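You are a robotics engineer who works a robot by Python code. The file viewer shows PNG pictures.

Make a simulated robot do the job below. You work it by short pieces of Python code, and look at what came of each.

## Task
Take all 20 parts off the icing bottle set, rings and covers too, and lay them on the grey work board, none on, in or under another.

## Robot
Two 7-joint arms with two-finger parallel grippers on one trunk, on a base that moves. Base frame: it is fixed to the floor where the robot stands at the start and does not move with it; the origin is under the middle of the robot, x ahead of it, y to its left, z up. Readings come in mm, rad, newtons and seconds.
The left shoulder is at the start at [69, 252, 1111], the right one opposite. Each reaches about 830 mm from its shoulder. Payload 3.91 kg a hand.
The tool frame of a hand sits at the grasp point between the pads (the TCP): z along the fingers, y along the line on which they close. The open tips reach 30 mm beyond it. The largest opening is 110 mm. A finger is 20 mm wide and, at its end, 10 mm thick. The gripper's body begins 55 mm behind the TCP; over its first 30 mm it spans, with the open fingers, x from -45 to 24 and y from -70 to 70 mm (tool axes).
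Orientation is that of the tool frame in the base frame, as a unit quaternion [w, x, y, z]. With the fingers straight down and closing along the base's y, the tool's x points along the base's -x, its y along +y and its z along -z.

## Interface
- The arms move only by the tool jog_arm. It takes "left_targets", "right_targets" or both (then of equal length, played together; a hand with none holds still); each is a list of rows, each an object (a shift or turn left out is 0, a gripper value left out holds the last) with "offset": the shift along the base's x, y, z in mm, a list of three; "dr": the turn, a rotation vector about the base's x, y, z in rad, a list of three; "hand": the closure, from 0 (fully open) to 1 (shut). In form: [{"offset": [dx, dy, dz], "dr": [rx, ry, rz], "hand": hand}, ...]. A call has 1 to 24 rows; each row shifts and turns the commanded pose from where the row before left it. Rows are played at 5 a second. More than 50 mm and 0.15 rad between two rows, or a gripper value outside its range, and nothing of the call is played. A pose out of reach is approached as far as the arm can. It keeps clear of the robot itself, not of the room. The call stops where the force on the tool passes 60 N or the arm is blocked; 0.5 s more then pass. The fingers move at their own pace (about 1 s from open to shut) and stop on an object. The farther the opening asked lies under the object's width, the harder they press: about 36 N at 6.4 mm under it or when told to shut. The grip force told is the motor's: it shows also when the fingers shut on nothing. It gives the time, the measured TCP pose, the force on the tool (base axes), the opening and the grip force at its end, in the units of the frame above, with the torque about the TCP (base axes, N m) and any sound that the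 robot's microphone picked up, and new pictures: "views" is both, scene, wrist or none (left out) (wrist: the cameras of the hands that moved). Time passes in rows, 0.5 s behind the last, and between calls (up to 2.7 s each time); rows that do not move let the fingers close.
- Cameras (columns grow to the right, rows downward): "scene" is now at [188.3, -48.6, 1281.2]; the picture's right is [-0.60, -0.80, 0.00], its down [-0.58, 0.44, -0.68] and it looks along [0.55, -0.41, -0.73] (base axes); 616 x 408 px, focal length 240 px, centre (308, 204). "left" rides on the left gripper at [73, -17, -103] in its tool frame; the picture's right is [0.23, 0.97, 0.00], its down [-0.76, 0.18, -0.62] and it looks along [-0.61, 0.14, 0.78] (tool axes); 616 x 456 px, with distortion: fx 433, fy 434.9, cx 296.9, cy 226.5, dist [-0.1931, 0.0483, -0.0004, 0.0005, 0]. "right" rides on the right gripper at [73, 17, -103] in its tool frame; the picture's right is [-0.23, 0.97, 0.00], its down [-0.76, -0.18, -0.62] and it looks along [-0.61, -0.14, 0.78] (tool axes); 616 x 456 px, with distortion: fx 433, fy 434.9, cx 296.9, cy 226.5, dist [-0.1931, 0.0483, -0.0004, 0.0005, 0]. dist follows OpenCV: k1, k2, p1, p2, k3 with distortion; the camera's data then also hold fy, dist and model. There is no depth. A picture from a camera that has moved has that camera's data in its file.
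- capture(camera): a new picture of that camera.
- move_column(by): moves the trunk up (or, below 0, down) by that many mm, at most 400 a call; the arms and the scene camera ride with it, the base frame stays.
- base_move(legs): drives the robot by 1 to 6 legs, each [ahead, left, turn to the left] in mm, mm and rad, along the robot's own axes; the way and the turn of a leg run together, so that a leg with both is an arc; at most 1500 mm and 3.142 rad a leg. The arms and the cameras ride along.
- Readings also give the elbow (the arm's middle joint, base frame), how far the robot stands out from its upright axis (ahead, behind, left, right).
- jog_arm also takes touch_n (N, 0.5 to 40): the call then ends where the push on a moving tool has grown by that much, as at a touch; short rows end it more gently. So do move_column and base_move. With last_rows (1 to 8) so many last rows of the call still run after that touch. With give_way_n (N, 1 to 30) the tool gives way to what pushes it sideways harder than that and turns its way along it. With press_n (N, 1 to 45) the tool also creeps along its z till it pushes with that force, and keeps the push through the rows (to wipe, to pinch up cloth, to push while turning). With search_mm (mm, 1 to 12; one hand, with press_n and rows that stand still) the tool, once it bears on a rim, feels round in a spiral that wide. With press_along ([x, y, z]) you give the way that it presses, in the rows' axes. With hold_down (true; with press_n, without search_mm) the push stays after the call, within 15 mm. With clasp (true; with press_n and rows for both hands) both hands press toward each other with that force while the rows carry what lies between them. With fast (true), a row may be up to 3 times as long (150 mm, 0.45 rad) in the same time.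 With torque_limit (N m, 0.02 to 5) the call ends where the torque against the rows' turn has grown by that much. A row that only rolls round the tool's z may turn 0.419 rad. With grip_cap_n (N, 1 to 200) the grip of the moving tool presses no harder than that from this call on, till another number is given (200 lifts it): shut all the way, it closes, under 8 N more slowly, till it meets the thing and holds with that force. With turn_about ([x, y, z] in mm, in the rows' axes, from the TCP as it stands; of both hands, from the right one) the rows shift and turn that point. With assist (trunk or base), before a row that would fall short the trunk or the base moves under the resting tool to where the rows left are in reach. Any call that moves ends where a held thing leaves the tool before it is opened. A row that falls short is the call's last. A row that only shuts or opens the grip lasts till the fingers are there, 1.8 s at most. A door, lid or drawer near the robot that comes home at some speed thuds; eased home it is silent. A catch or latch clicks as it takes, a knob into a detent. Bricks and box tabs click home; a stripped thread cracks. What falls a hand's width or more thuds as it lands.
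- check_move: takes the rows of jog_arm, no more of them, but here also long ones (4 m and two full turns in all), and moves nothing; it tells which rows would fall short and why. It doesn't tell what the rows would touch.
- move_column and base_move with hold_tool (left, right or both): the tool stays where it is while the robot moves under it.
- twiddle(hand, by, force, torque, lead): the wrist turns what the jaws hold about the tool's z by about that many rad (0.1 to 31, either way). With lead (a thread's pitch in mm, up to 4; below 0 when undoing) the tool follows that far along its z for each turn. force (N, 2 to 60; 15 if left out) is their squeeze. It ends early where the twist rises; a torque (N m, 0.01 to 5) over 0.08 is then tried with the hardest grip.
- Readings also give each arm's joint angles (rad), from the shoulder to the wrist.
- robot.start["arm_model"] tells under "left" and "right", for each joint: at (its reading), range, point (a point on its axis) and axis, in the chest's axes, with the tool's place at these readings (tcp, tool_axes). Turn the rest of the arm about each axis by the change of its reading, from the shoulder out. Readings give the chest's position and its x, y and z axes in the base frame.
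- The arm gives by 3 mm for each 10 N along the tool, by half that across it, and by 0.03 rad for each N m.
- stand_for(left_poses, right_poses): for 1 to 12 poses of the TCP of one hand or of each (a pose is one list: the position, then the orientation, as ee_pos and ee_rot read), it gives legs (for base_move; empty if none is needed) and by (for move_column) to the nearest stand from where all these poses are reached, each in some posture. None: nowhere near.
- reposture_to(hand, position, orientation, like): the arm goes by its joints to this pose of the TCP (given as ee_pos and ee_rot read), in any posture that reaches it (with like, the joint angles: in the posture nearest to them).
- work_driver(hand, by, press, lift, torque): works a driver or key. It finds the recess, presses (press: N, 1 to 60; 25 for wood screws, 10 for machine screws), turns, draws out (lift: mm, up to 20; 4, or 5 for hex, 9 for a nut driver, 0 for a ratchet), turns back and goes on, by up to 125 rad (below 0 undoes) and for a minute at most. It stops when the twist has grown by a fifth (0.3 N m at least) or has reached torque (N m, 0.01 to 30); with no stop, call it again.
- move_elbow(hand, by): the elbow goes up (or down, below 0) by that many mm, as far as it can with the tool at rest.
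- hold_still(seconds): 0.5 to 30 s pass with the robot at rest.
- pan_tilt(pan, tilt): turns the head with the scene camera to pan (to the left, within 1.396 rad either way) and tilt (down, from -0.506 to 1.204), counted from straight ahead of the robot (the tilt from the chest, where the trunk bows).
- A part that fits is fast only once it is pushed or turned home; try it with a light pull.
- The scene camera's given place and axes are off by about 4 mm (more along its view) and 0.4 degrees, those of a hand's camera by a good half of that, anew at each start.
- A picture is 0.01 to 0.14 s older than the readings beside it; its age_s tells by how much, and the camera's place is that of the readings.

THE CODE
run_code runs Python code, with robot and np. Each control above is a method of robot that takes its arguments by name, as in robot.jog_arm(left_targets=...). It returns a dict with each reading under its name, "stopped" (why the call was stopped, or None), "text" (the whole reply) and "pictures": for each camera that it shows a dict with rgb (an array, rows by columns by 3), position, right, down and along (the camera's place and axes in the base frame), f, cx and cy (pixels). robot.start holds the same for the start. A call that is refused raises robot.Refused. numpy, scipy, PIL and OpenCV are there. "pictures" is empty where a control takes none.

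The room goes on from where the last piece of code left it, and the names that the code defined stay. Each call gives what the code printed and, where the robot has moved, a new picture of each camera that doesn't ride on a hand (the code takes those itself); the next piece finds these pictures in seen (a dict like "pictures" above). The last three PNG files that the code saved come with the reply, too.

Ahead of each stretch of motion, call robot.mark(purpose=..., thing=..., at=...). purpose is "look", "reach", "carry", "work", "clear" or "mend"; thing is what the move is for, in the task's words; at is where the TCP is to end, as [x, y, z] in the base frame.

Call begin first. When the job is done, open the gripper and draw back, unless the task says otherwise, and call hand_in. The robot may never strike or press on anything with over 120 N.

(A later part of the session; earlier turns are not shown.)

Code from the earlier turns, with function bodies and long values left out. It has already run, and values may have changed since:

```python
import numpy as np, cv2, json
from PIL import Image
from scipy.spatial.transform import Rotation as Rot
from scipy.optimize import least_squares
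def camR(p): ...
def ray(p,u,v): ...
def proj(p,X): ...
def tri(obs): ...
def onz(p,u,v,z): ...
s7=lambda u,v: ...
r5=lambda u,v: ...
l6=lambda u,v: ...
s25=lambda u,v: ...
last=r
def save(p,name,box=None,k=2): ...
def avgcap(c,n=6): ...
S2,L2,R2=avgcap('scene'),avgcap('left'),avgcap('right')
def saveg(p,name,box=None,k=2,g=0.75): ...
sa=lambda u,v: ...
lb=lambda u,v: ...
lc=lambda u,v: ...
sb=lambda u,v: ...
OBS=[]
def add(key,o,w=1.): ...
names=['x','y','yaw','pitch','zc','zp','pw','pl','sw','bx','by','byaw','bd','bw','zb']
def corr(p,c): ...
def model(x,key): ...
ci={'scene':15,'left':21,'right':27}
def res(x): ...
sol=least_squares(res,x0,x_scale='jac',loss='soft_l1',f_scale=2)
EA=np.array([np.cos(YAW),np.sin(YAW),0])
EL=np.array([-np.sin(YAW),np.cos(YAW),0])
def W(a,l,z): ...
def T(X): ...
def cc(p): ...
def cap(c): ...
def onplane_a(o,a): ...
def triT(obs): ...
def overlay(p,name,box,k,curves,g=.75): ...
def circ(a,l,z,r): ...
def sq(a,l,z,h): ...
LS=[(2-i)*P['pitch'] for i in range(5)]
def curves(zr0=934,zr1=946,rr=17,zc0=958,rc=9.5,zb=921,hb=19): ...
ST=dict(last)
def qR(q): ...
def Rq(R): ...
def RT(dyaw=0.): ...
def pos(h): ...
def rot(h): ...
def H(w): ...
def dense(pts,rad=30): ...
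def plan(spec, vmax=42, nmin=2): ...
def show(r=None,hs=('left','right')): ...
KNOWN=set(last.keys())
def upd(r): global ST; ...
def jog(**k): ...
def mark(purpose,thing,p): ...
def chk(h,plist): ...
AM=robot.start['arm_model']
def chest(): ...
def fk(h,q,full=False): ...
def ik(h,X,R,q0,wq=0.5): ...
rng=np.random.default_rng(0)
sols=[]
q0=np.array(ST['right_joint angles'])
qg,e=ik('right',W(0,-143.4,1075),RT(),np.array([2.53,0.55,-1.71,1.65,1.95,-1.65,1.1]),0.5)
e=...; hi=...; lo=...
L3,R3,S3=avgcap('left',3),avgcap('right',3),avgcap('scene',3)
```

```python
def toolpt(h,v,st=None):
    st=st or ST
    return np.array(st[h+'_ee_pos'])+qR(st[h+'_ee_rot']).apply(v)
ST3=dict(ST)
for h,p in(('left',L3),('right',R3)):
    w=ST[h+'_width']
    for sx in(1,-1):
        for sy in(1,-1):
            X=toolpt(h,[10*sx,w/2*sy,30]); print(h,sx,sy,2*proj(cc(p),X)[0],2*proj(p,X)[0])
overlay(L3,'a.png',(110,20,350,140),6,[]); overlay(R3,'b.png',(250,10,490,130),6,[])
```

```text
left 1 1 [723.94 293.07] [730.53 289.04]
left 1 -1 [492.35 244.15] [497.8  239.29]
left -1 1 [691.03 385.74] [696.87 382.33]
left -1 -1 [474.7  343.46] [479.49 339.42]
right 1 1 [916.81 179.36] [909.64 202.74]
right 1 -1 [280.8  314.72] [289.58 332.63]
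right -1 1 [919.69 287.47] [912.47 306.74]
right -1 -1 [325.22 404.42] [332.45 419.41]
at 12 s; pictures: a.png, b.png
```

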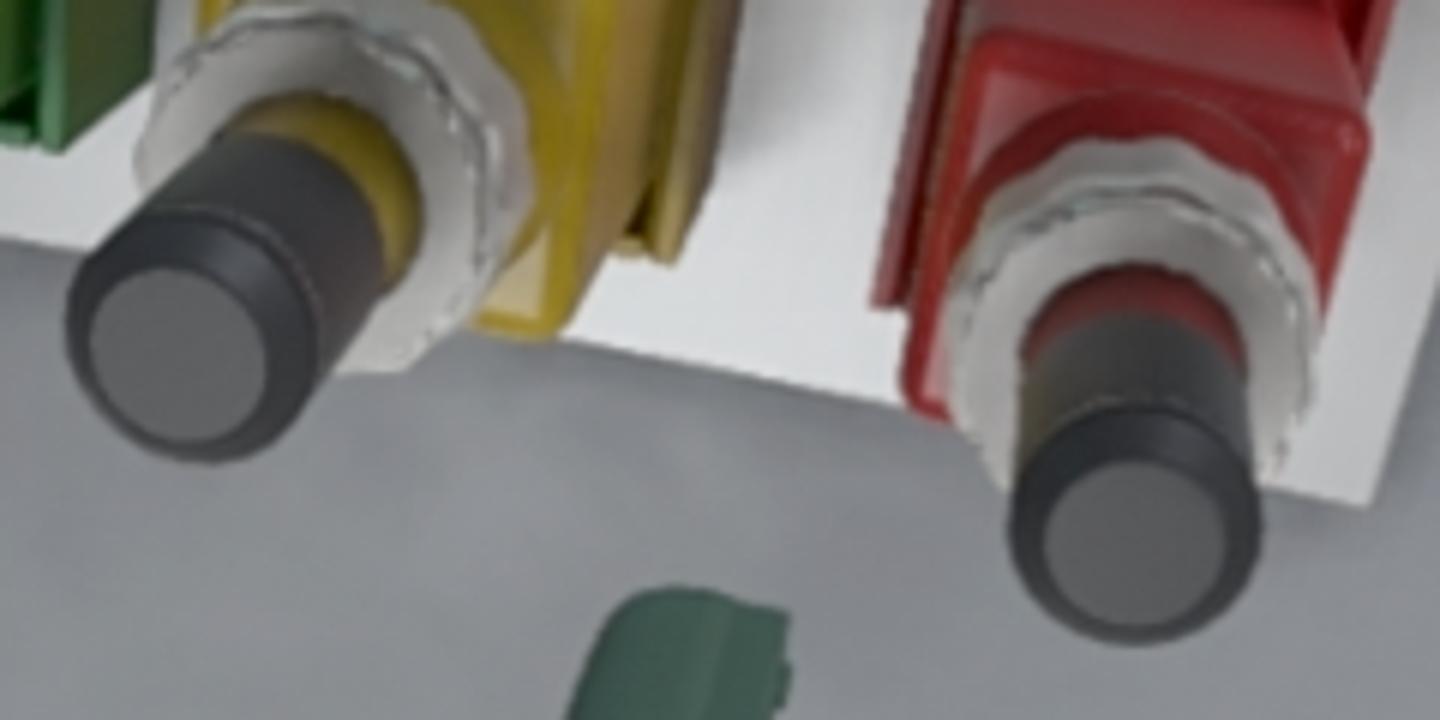

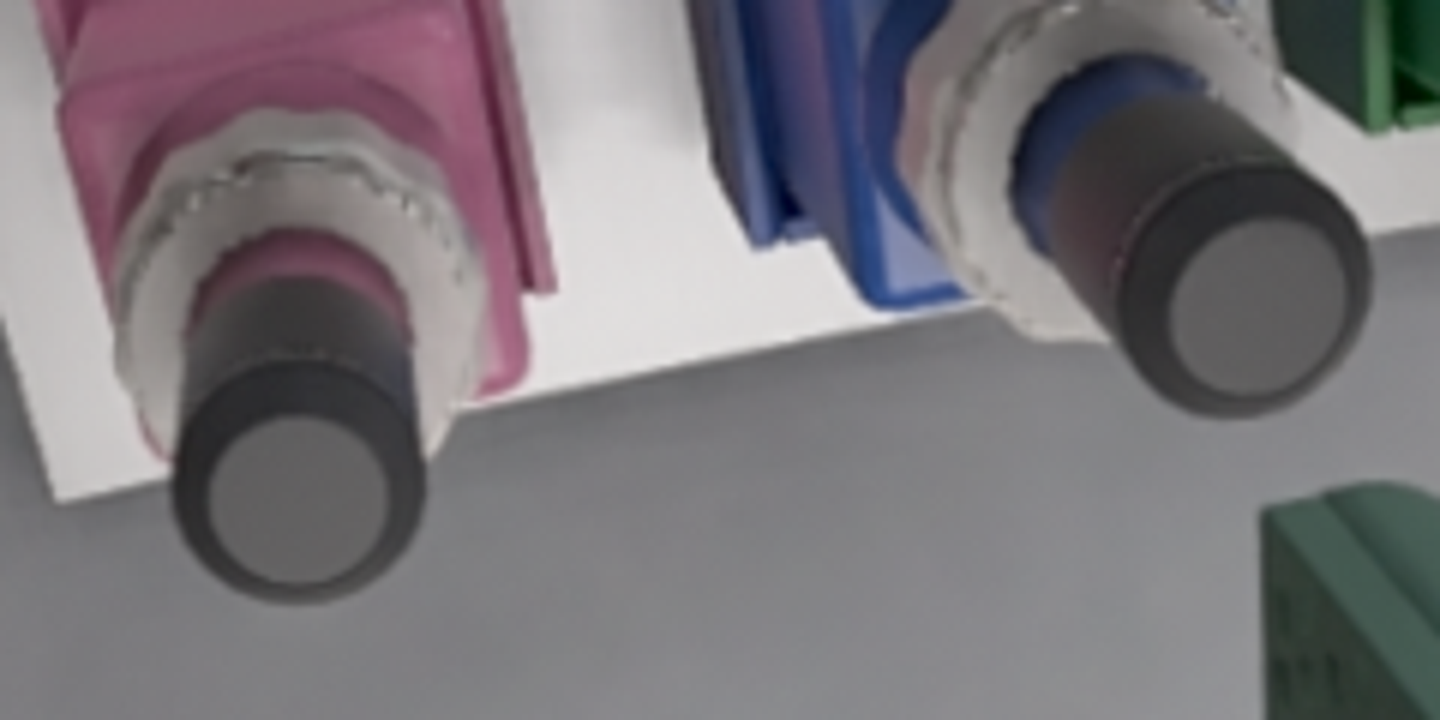

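```python
for p in(L3,R3,S3): pass
la=lambda u,v:(L3,110+u/6,20+v/6); ra=lambda u,v:(R3,250+u/6,10+v/6)
add(('cov',0),la(1136,543));add(('cov',1),la(178,354));add(('cov',4),ra(298,499));add(('cov',3),ra(1258,306))
add(('pl',1,1),la(1371,505));add(('pl',1,-1),ra(58,501))
ST2=last
FOBS=[('left',L3,ST3,1,1,361,147.5),('left',L3,ST3,-1,1,344,190.5),('left',L3,ST3,1,-1,110+792/6,20+612/6),
      ('left',L2,ST2,1,1,447,168.5),('left',L2,ST2,-1,1,427,206.5),('left',L2,ST2,1,-1,125+127/7,725/7),('left',L2,ST2,-1,-1,125+119/7,1055/7),
      ('right',R3,ST3,1,-1,140.5,162),('right',R3,ST3,-1,-1,161,205),('right',R3,ST3,1,1,250+1260/6,10+512/6),('right',R3,ST3,-1,1,460.5,144.5)]
def res2(x):
    o=list(res(x[:33])); fx,fy_,fz=x[33:36]
    for h,p,st,sx,sy,u,v in FOBS:
        X=toolpt(h,[fx*sx,(st[h+'_width']/2+fy_)*sy,fz],st)
        o+=list((proj(corr(p,x[ci[h]:ci[h]+6]),X)[0]-[u,v])/1.2)
    o+=[(fx-10)/1,fy_/1,(fz-30)/.7]
    return np.array(o)
sol2=least_squares(res2,np.r_[sol.x,10,0,30],x_scale='jac',loss='soft_l1',f_scale=2)
sd=np.sqrt(np.diag(np.linalg.inv(sol2.jac.T@sol2.jac)))
for n,a,b in zip(names,sol2.x,sd): print(n,round(a,4),round(b,4))
for c in ci: print(c,sol2.x[ci[c]:ci[c]+3],np.degrees(sol2.x[ci[c]+3:ci[c]+6]))
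print(sol2.x[33:]); print(T([sol2.x[0],sol2.x[1],0]))
print(res2(sol2.x)[-25:-3].reshape(-1,2)); print(res2(sol2.x)[2*len(OBS)-12:2*len(OBS)].reshape(-1,2))
```

```text
x 499.6551 0.4719
y -325.479 0.2701
yaw -0.4165 0.0007
pitch 71.8105 0.0646
zc 985.4249 1.0736
zp 839.8017 1.2433
pw 48.8984 0.1864
pl 188.2699 0.2249
sw 23.8472 0.1032
bx 604.5428 1.7081
by -372.5343 0.805
byaw -0.4166 0.0016
bd 198.5155 1.1656
bw 408.0689 1.0229
zb 825.7853 1.979
scene [-0.7   2.53 -3.21] [0.02 0.11 0.44]
left [ 1.64  0.07 -2.47] [ 0.08  0.12 -0.05]
right [0.85 0.17 3.06] [ 0.57  0.23 -0.05]
[ 9.34  0.49 29.99]
[0.88 0.08 0.  ]
[[ 0.16 -0.54]
 [ 1.67 -0.67]
 [ 1.69  0.16]
 [-0.05 -0.48]
 [ 0.29  0.91]
 [-0.75  0.33]
 [-1.1   0.53]
 [ 0.24  0.45]
 [ 0.49 -1.06]
 [-0.75 -0.15]
 [-0.17  0.43]]
[[ 0.1  -0.  ]
 [-0.06 -1.09]
 [ 0.66 -0.56]
 [-0.4  -0.  ]
 [ 0.11  1.73]
 [ 0.05 -1.13]]
at 12 s; pictures: none, as the robot has not moved
```

```python
P=dict(zip(names,sol2.x)); CC={c:sol2.x[ci[c]:ci[c]+6].copy() for c in ci}
YAW=P['yaw']; EA=np.array([np.cos(YAW),np.sin(YAW),0]); EL=np.array([-np.sin(YAW),np.cos(YAW),0]); O=np.array([P['x'],P['y'],0])
LS=[(2-i)*P['pitch'] for i in range(5)]
KNOWN|={"left joints allow a turn about the tool's z of","right joints allow a turn about the tool's z of"}
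ZC=996.
rows=plan({'left':dict(pts=[(0,LS[0],ZC)],w=36,wspan=(0,.01)),'right':dict(pts=[(0,LS[4],ZC)],w=36,wspan=(0,.01))},nmin=9)
mark('reach','covers of the red and pink bottles',(0,LS[4],ZC))
jog(**rows); show()
jog(left_targets=[{'hand':1.0}],right_targets=[{'hand':1.0}],grip_cap_n=20); show()
L4,R4=cap('left'),cap('right'); saveg(L4,'a.png');saveg(R4,'b.png')
```

```text
t 14.1 stopped: None []
  left pos [  1.33 144.68 996.2 ] rot [-0.007, 0.005, -0.005] w 35.8 g 0.1 F [ 0.49 -0.11  0.3 ] M [ 0.01 -0.03  0.01] elbow [-153.  410. 1170.] q [ 2.28  0.59 -1.62  1.74 -1.39  1.61 -2.  ]
  right pos [   0.01 -144.03  996.3 ] rot [-0.003, 0.003, 0.004] w 36.1 g 0.0 F [ 0.48 -0.34  0.  ] M [ 0.   -0.01  0.  ] elbow [-154. -409. 1188.] q [ 2.35  0.58 -1.71  1.74  1.8  -1.55  1.14]
  extra {'left_mean force': [0.06, -0.11, -0.02], 'right_mean force': [-0.19, 0.0, 0.09]}
t 15.4 stopped: None []
  left pos [  1.37 144.59 996.2 ] rot [-0.007, 0.005, -0.005] w 19.0 g 18.1 F [-0.05 -1.12 -0.3 ] M [-0.02 -0.02  0.01] elbow [-153.  410. 1170.] q [ 2.28  0.59 -1.62  1.74 -1.39  1.61 -2.  ]
  right pos [  -0.08 -144.07  996.2 ] rot [0.003, 0.003, 0.004] w 18.7 g 17.7 F [-0.16  0.37  0.2 ] M [-0.    0.03  0.  ] elbow [-157. -410. 1187.] q [ 2.35  0.58 -1.71  1.74  1.8  -1.54  1.14]
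at 15 s; pictures: scene, a.png, b.png
```

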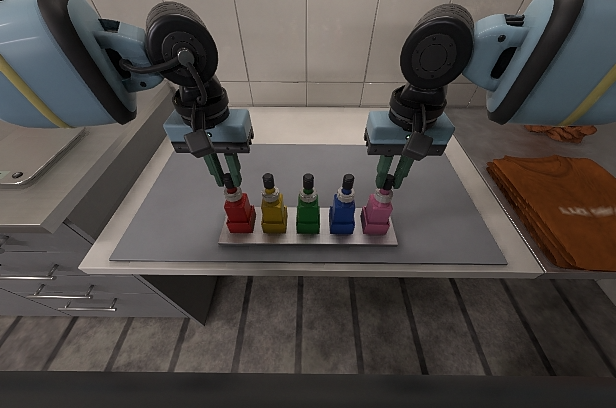

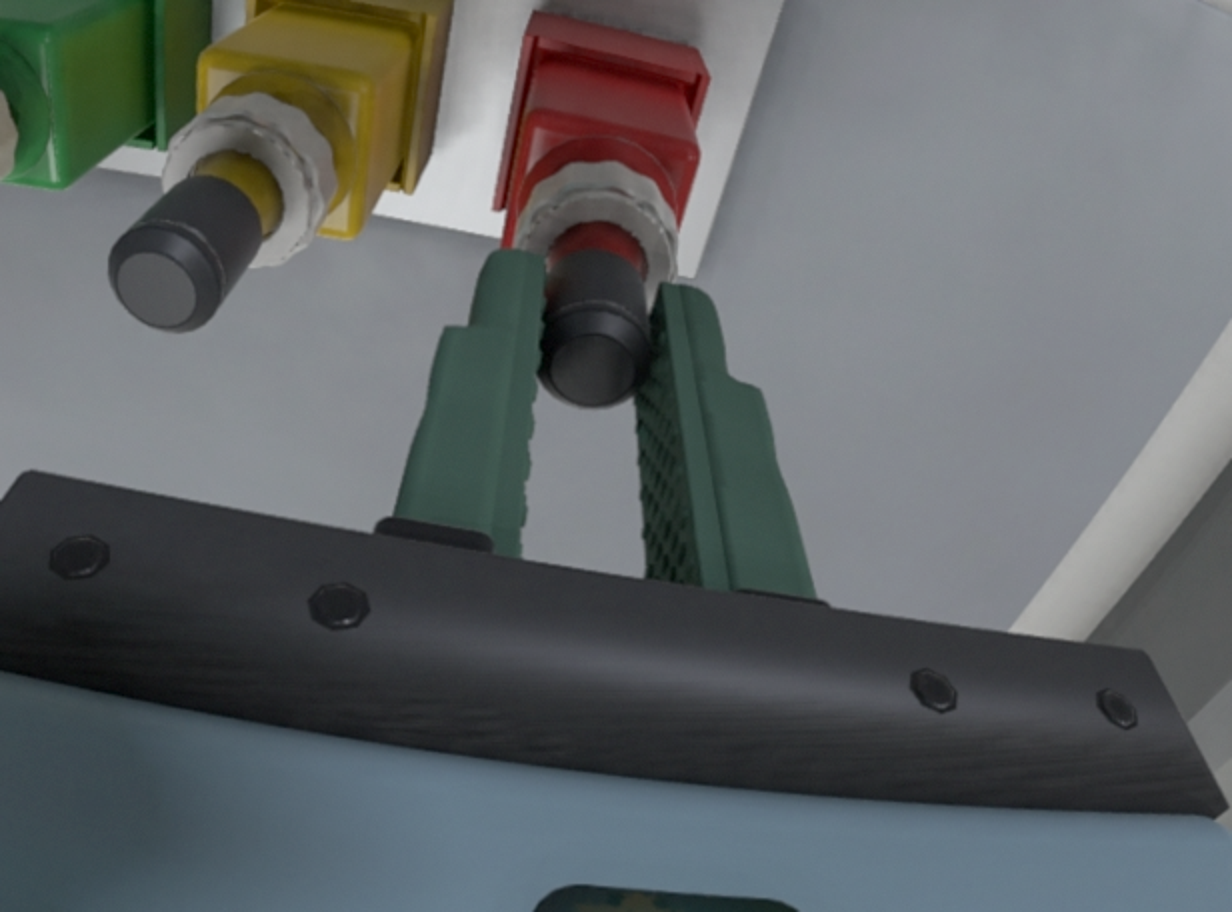

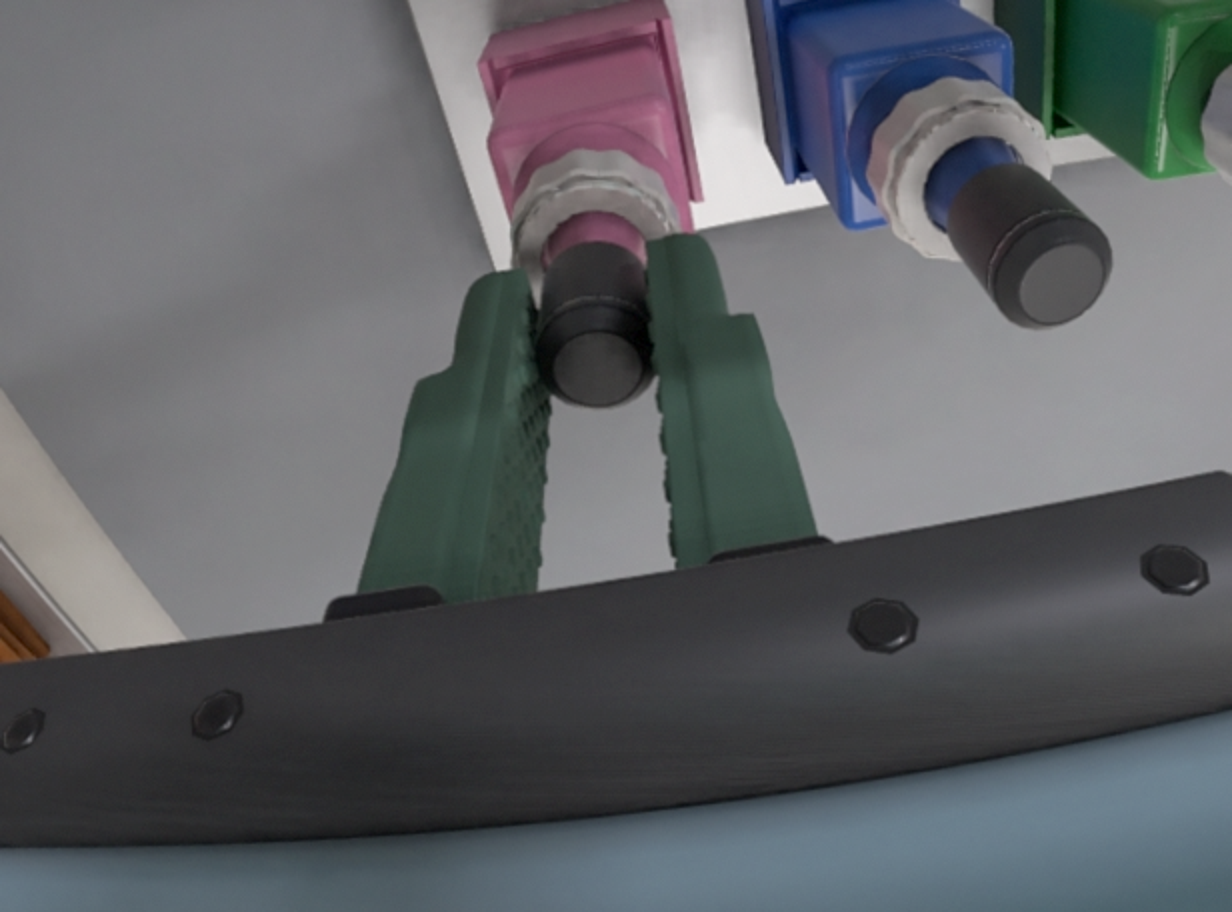

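```python
KNOWN|={'left_mean force','right_mean force'}
mark('work','pull the covers off the red and pink bottles',(0,LS[4],ZC+10))
up=[{'offset':[0,0,2.0]} for _ in range(5)]
jog(left_targets=up,right_targets=up); show(); print(ST['text'])
L5,R5=cap('left'),cap('right'); saveg(L5,'a.png');saveg(R5,'b.png'); saveg(cap('scene'),'c.png',(210,150,410,260),7)
```

```text
t 16.7 stopped: None []
  left pos [  -0.04  145.06 1006.7 ] rot [-0.007, 0.005, -0.005] w 19.0 g 17.7 F [ 0.86  0.27 -1.6 ] M [0.02 0.02 0.  ] elbow [-154.  412. 1173.] q [ 2.29  0.59 -1.61  1.73 -1.37  1.62 -2.01]
  right pos [   0.76 -142.5  1006.1 ] rot [0.002, 0.002, 0.004] w 18.7 g 17.7 F [ 0.95  0.31 -1.1 ] M [-0.    0.03 -0.05] elbow [-155. -410. 1189.] q [ 2.37  0.58 -1.7   1.73  1.81 -1.56  1.13]
t: 16.7
left_ee_pos: [558.3, -192.8, 1006.7]
left_ee_rot: [-0.003, 0.209, 0.978, -0.003]
left_ft_force: [0.9, -0.1, -1.6]
left_ft_torque: [0.03, 0.01, 0.0]
left_width: 19.0
left_gripper_force: 17.7
left_joint angles: [2.295, 0.588, -1.606, 1.726, -1.372, 1.623, -2.009]
left_elbow: [525.6, 113.9, 1173.0]
right_ee_pos: [442.7, -456.1, 1006.1]
right_ee_rot: [-0.001, 0.205, 0.979, 0.001]
right_ft_force: [1.0, -0.1, -1.1]
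right_ft_torque: [0.01, 0.03, -0.05]
right_width: 18.7
right_gripper_force: 17.7
right_joint angles: [2.365, 0.581, -1.698, 1.731, 1.815, -1.564, 1.133]
right_elbow: [191.7, -637.7, 1189.2]
left joints allow a turn about the tool's z of: [0.873, -5.411]
right joints allow a turn about the tool's z of: [1.92, -4.189]
trunk travel left (down, up): [-375.0, 139.0]
robot x, y, heading: [29.7, -120.7, -0.413]
stands out: [560.0, 299.0, 477.0, 478.0]
chest position: [81.5, -142.8, 1119.7]
chest axes: [[0.8011, -0.3511, -0.4847], [0.4014, 0.9159, 0.0], [0.4439, -0.1945, 0.8747]]
head pan, tilt: [-0.002, 0.869]
at 17 s; pictures: scene, a.png, b.png, c.png
```

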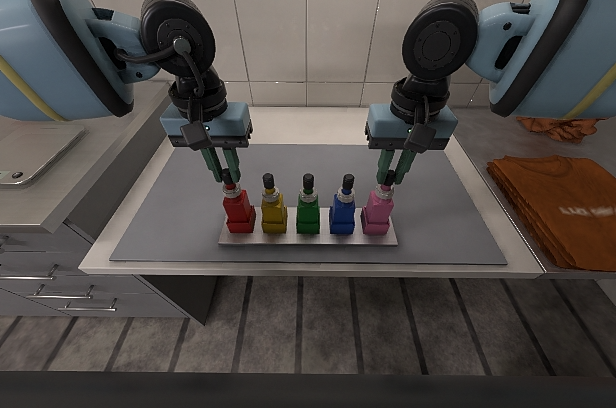

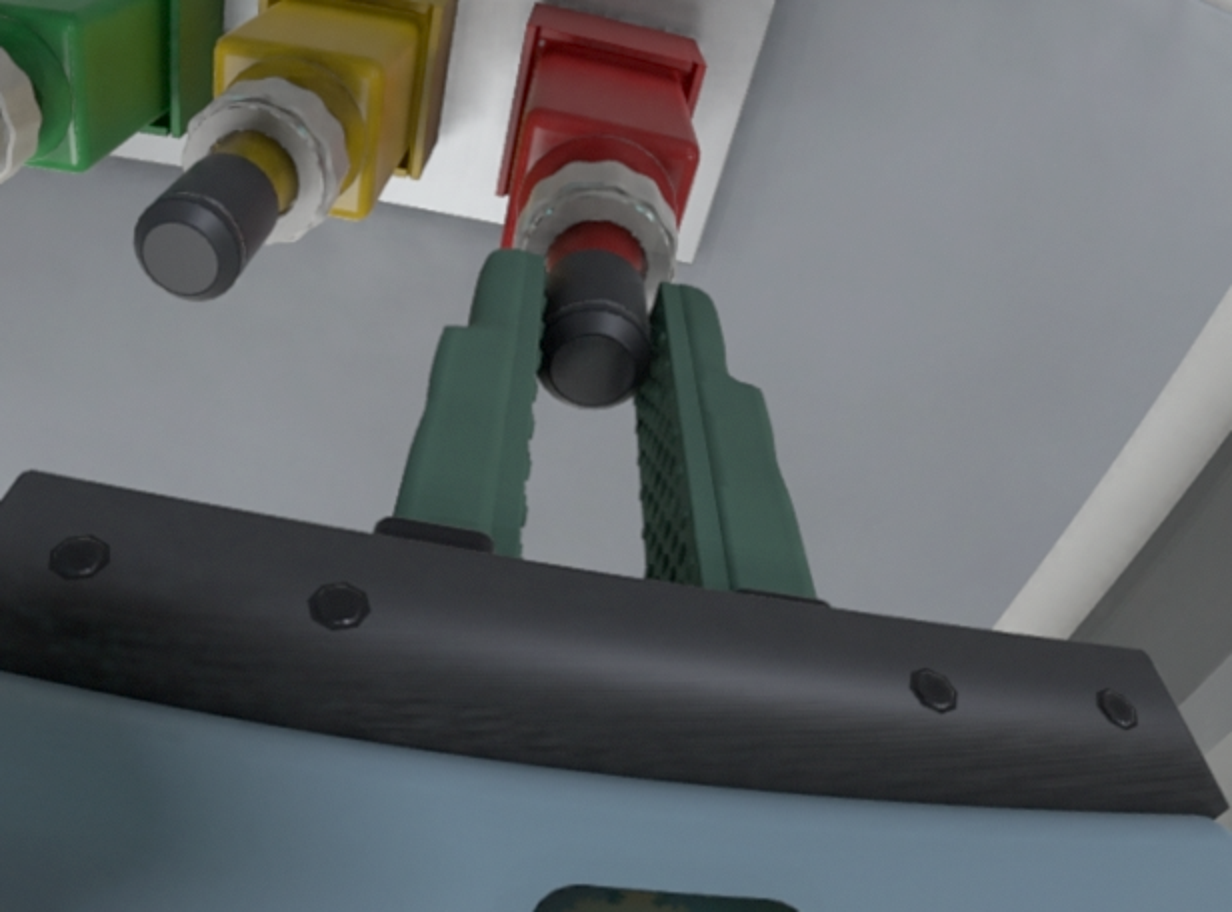

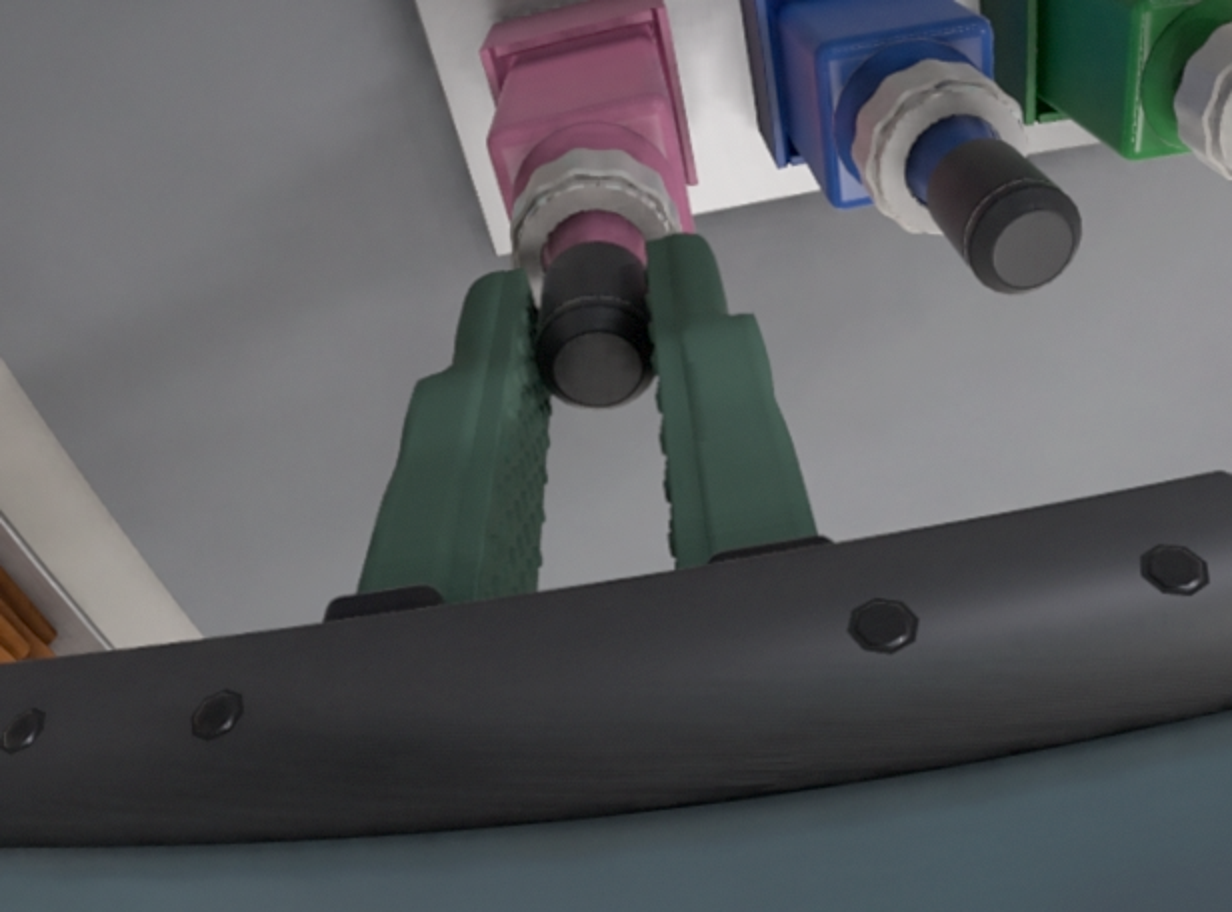

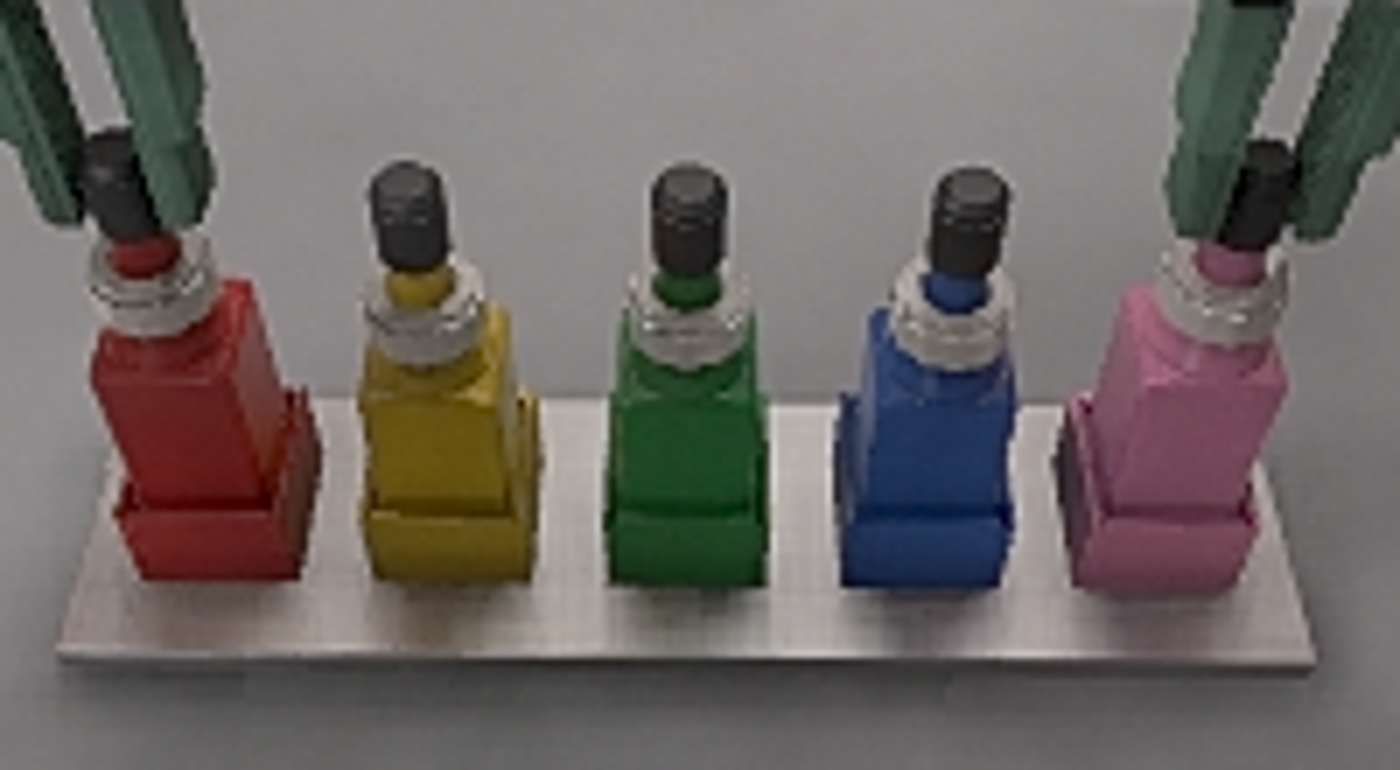

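```python
mark('mend','seat the red and pink bottles again',(0,LS[4],ZC))
dn=[{'offset':[0,0,-v]} for v in (2.5,3.5,2.5,1.3)]
jog(left_targets=dn,right_targets=dn); show()
R6=cap('right')
mark('work','twist the cover of the pink bottle',(0,LS[4],ZC+1))
tw=[{'offset':[0,0,0.12],'dr':[0,0,0.07]} for _ in range(10)]
jog(right_targets=tw,torque_limit=0.15); show(); print(ST['text'][-300:])
R7=cap('right'); saveg(R6,'a.png',(200,0,420,220),4);saveg(R7,'b.png',(200,0,420,220),4)
```

```text
t 17.9 stopped: None []
  left pos [  1.47 143.87 996.4 ] rot [-0.007, 0.005, -0.005] w 19.0 g 16.9 F [ 0.09  0.04 -1.7 ] M [-0.01 -0.02  0.03] elbow [-155.  412. 1166.] q [ 2.28  0.59 -1.61  1.74 -1.39  1.61 -2.  ]
  right pos [  -0.18 -143.35  996.9 ] rot [0.002, 0.002, 0.004] w 18.7 g 17.2 F [ 0.09  0.04 -1.1 ] M [-0.03  0.01  0.01] elbow [-157. -415. 1188.] q [ 2.35  0.58 -1.7   1.74  1.8  -1.55  1.14]
t 20.2 stopped: None []
  left pos [  1.47 143.87 996.5 ] rot [-0.007, 0.005, -0.005] w 19.0 g 17.5 F [-0.15  0.59 -2.1 ] M [-0.01  0.01 -0.01] elbow [-155.  410. 1172.] q [ 2.31  0.59 -1.64  1.74 -1.37  1.59 -2.01]
  right pos [   0.49 -143.38  997.7 ] rot [0.002, 0.0, 0.703] w 18.7 g 17.5 F [-0.16  0.37 -1.4 ] M [-0.    0.01  0.01] elbow [-152. -411. 1175.] q [ 2.33  0.59 -1.66  1.74  1.78 -1.59  0.45]
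-3.316]
trunk travel left (down, up): [-375.0, 139.0]
robot x, y, heading: [29.7, -120.7, -0.413]
stands out: [563.0, 300.0, 478.0, 478.0]
chest position: [82.2, -143.2, 1117.1]
chest axes: [[0.7995, -0.3504, -0.4878], [0.4014, 0.9159, 0.0], [0.4468, -0.1958, 0.8729]]
head pan, tilt: [-0.002, 0.869]
at 20 s; pictures: scene, a.png, b.png
```

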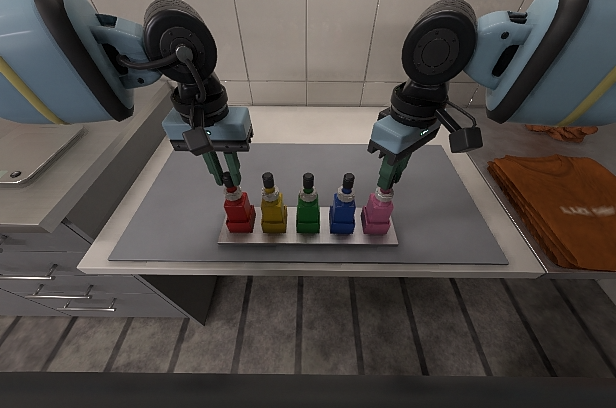

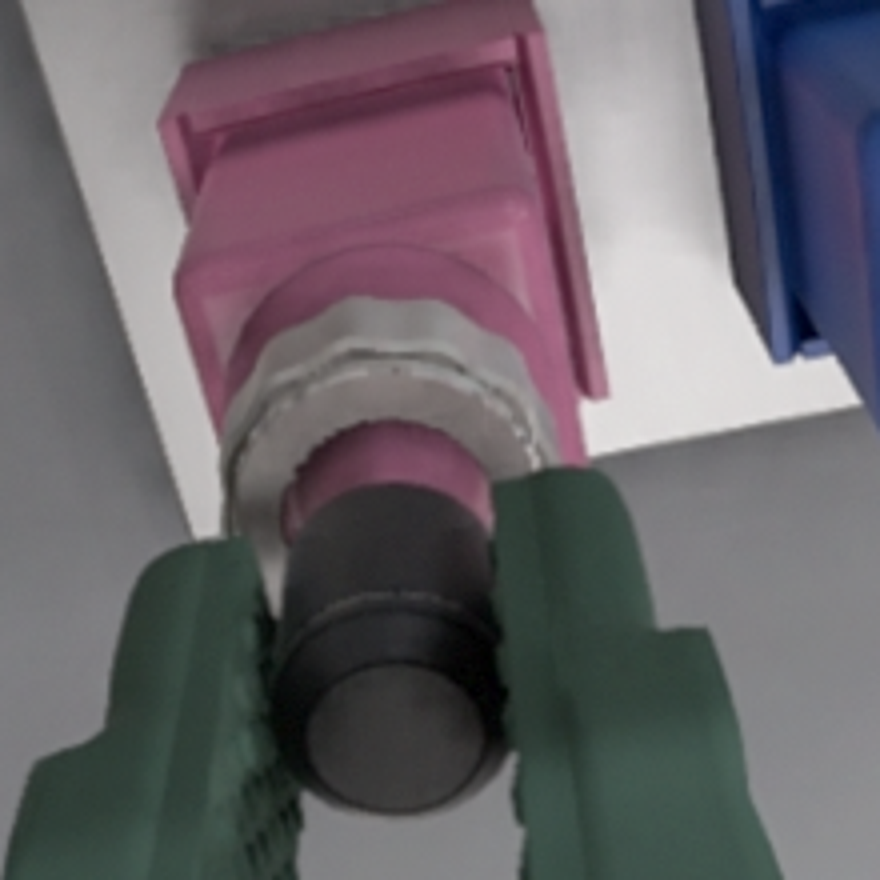

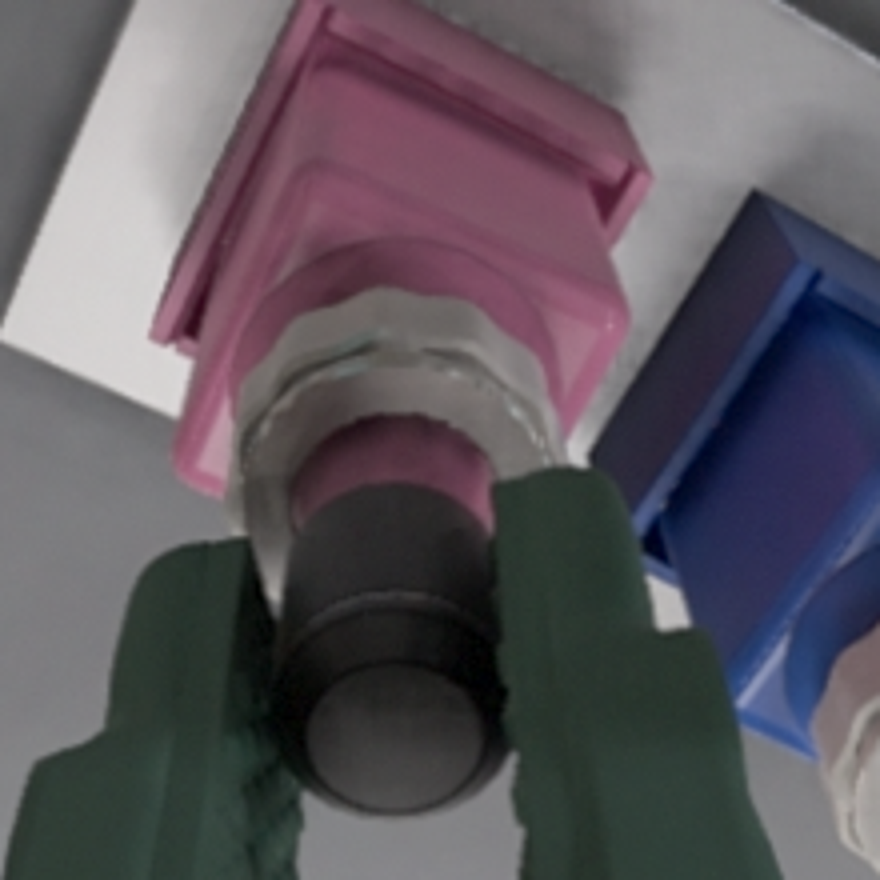

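```python
upd(robot.hold_still(seconds=0.8)); print(ST['left_mean force'],ST['right_mean force']); show()
a=R6['rgb'][40:220,230:370].astype(float);b=R7['rgb'][40:220,230:370].astype(float)
g=lambda x:(255*(x.mean(2)/x.mean()/3.5).clip(0,1)**.7)
Image.fromarray(np.dstack([g(a),g(b),g(b)]).astype(np.uint8)).resize((840,1080),Image.BICUBIC).save('a.png')
```

```text
[-0.09, -0.18, -1.5] [-0.17, 0.04, -1.82]
t 21.0 stopped: None []
  left pos [  1.47 143.87 996.5 ] rot [-0.007, 0.005, -0.005] w 19.0 g 17.0 F [-0.58 -0.91 -1.5 ] M [ 0.03  0.01 -0.01] elbow [-155.  410. 1172.] q [ 2.31  0.59 -1.64  1.74 -1.37  1.59 -2.01]
  right pos [   0.45 -143.29  997.8 ] rot [0.002, 0.0, 0.703] w 18.7 g 18.3 F [ 0.21 -0.23 -2.  ] M [-0.02 -0.01 -0.01] elbow [-152. -411. 1175.] q [ 2.33  0.59 -1.66  1.74  1.78 -1.59  0.45]
at 21 s; pictures: scene, a.png
```

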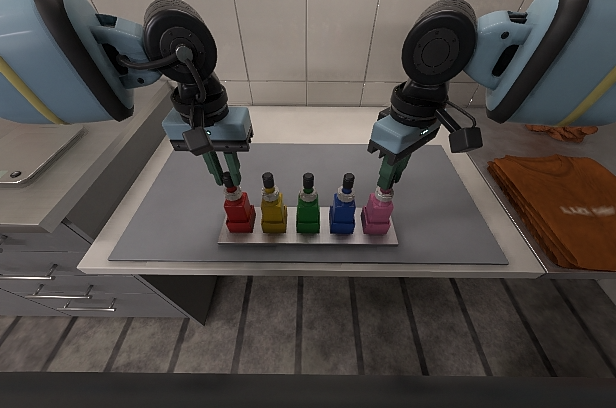

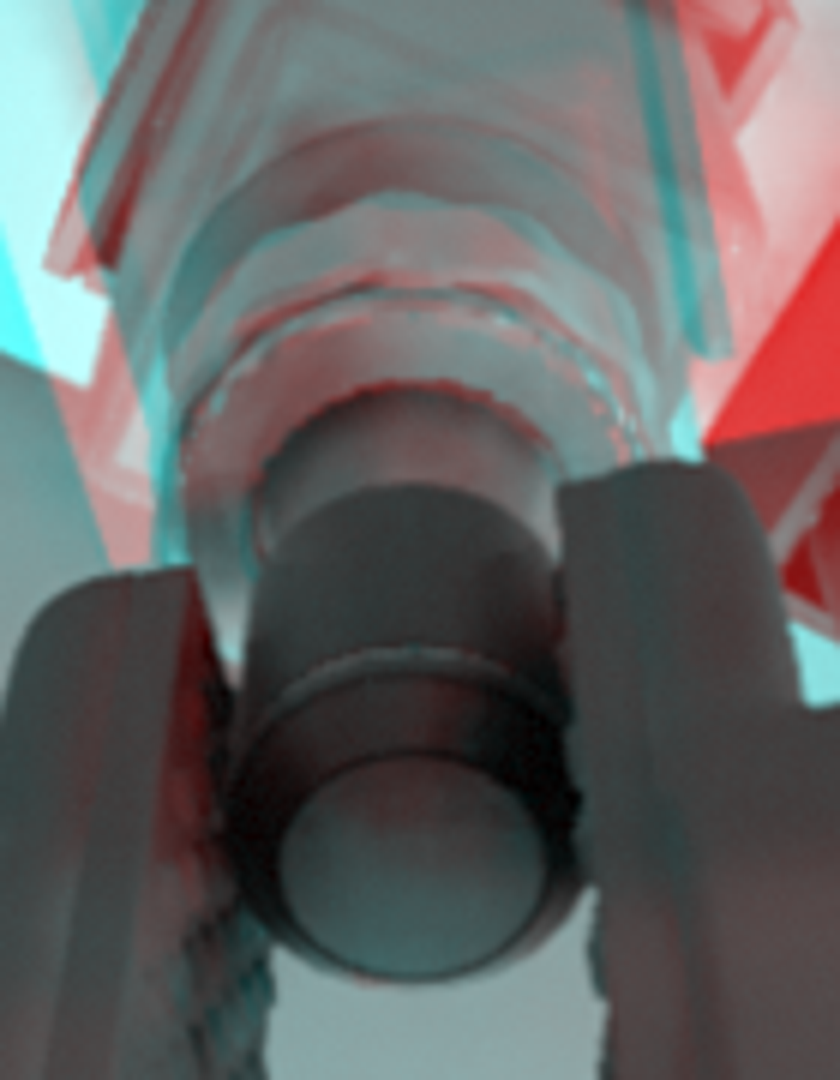

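```python
mark('work','twist the cover off the pink bottle',(0,LS[4],ZC+6))
tw=[{'offset':[0,0,0.45],'dr':[0,0,0.2]} for _ in range(10)]+[{},{},{}]
jog(right_targets=tw,torque_limit=0.2); show(); print(ST.get('left_mean force'),ST.get('right_mean force'))
R8=cap('right'); L8=cap('left')
def pair(ps,box,k,name):
    ims=[np.array(Image.fromarray((255*(p['rgb']/255.)**.75).astype(np.uint8)).crop(box).resize((int((box[2]-box[0])*k),int((box[3]-box[1])*k)),Image.BICUBIC)) for p in ps]
    Image.fromarray(np.hstack(ims)).save(name)
pair([R6,R7,R8],(240,40,360,220),4,'a.png'); pair([L4,L5,L8],(240,40,360,220),4,'b.png')
```

```text
t 23.7 stopped: None []
  left pos [  1.47 143.87 996.6 ] rot [-0.007, 0.005, -0.005] w 19.0 g 17.5 F [ 0.42  0.29 -2.  ] M [-0.03  0.01 -0.03] elbow [-151.  410. 1175.] q [ 2.3   0.59 -1.64  1.74 -1.37  1.59 -2.01]
  right pos [   0.06 -143.9  1002.6 ] rot [0.004, 0.007, 2.704] w 18.7 g 17.7 F [ 0.12 -0.27 -2.2 ] M [-0.   -0.02 -0.01] elbow [-148. -409. 1158.] q [ 2.24  0.58 -1.55  1.73  1.73 -1.66 -1.54]
[-0.05, -0.31, -1.86] [0.09, 0.16, -1.5]
at 24 s; pictures: scene, a.png, b.png
```

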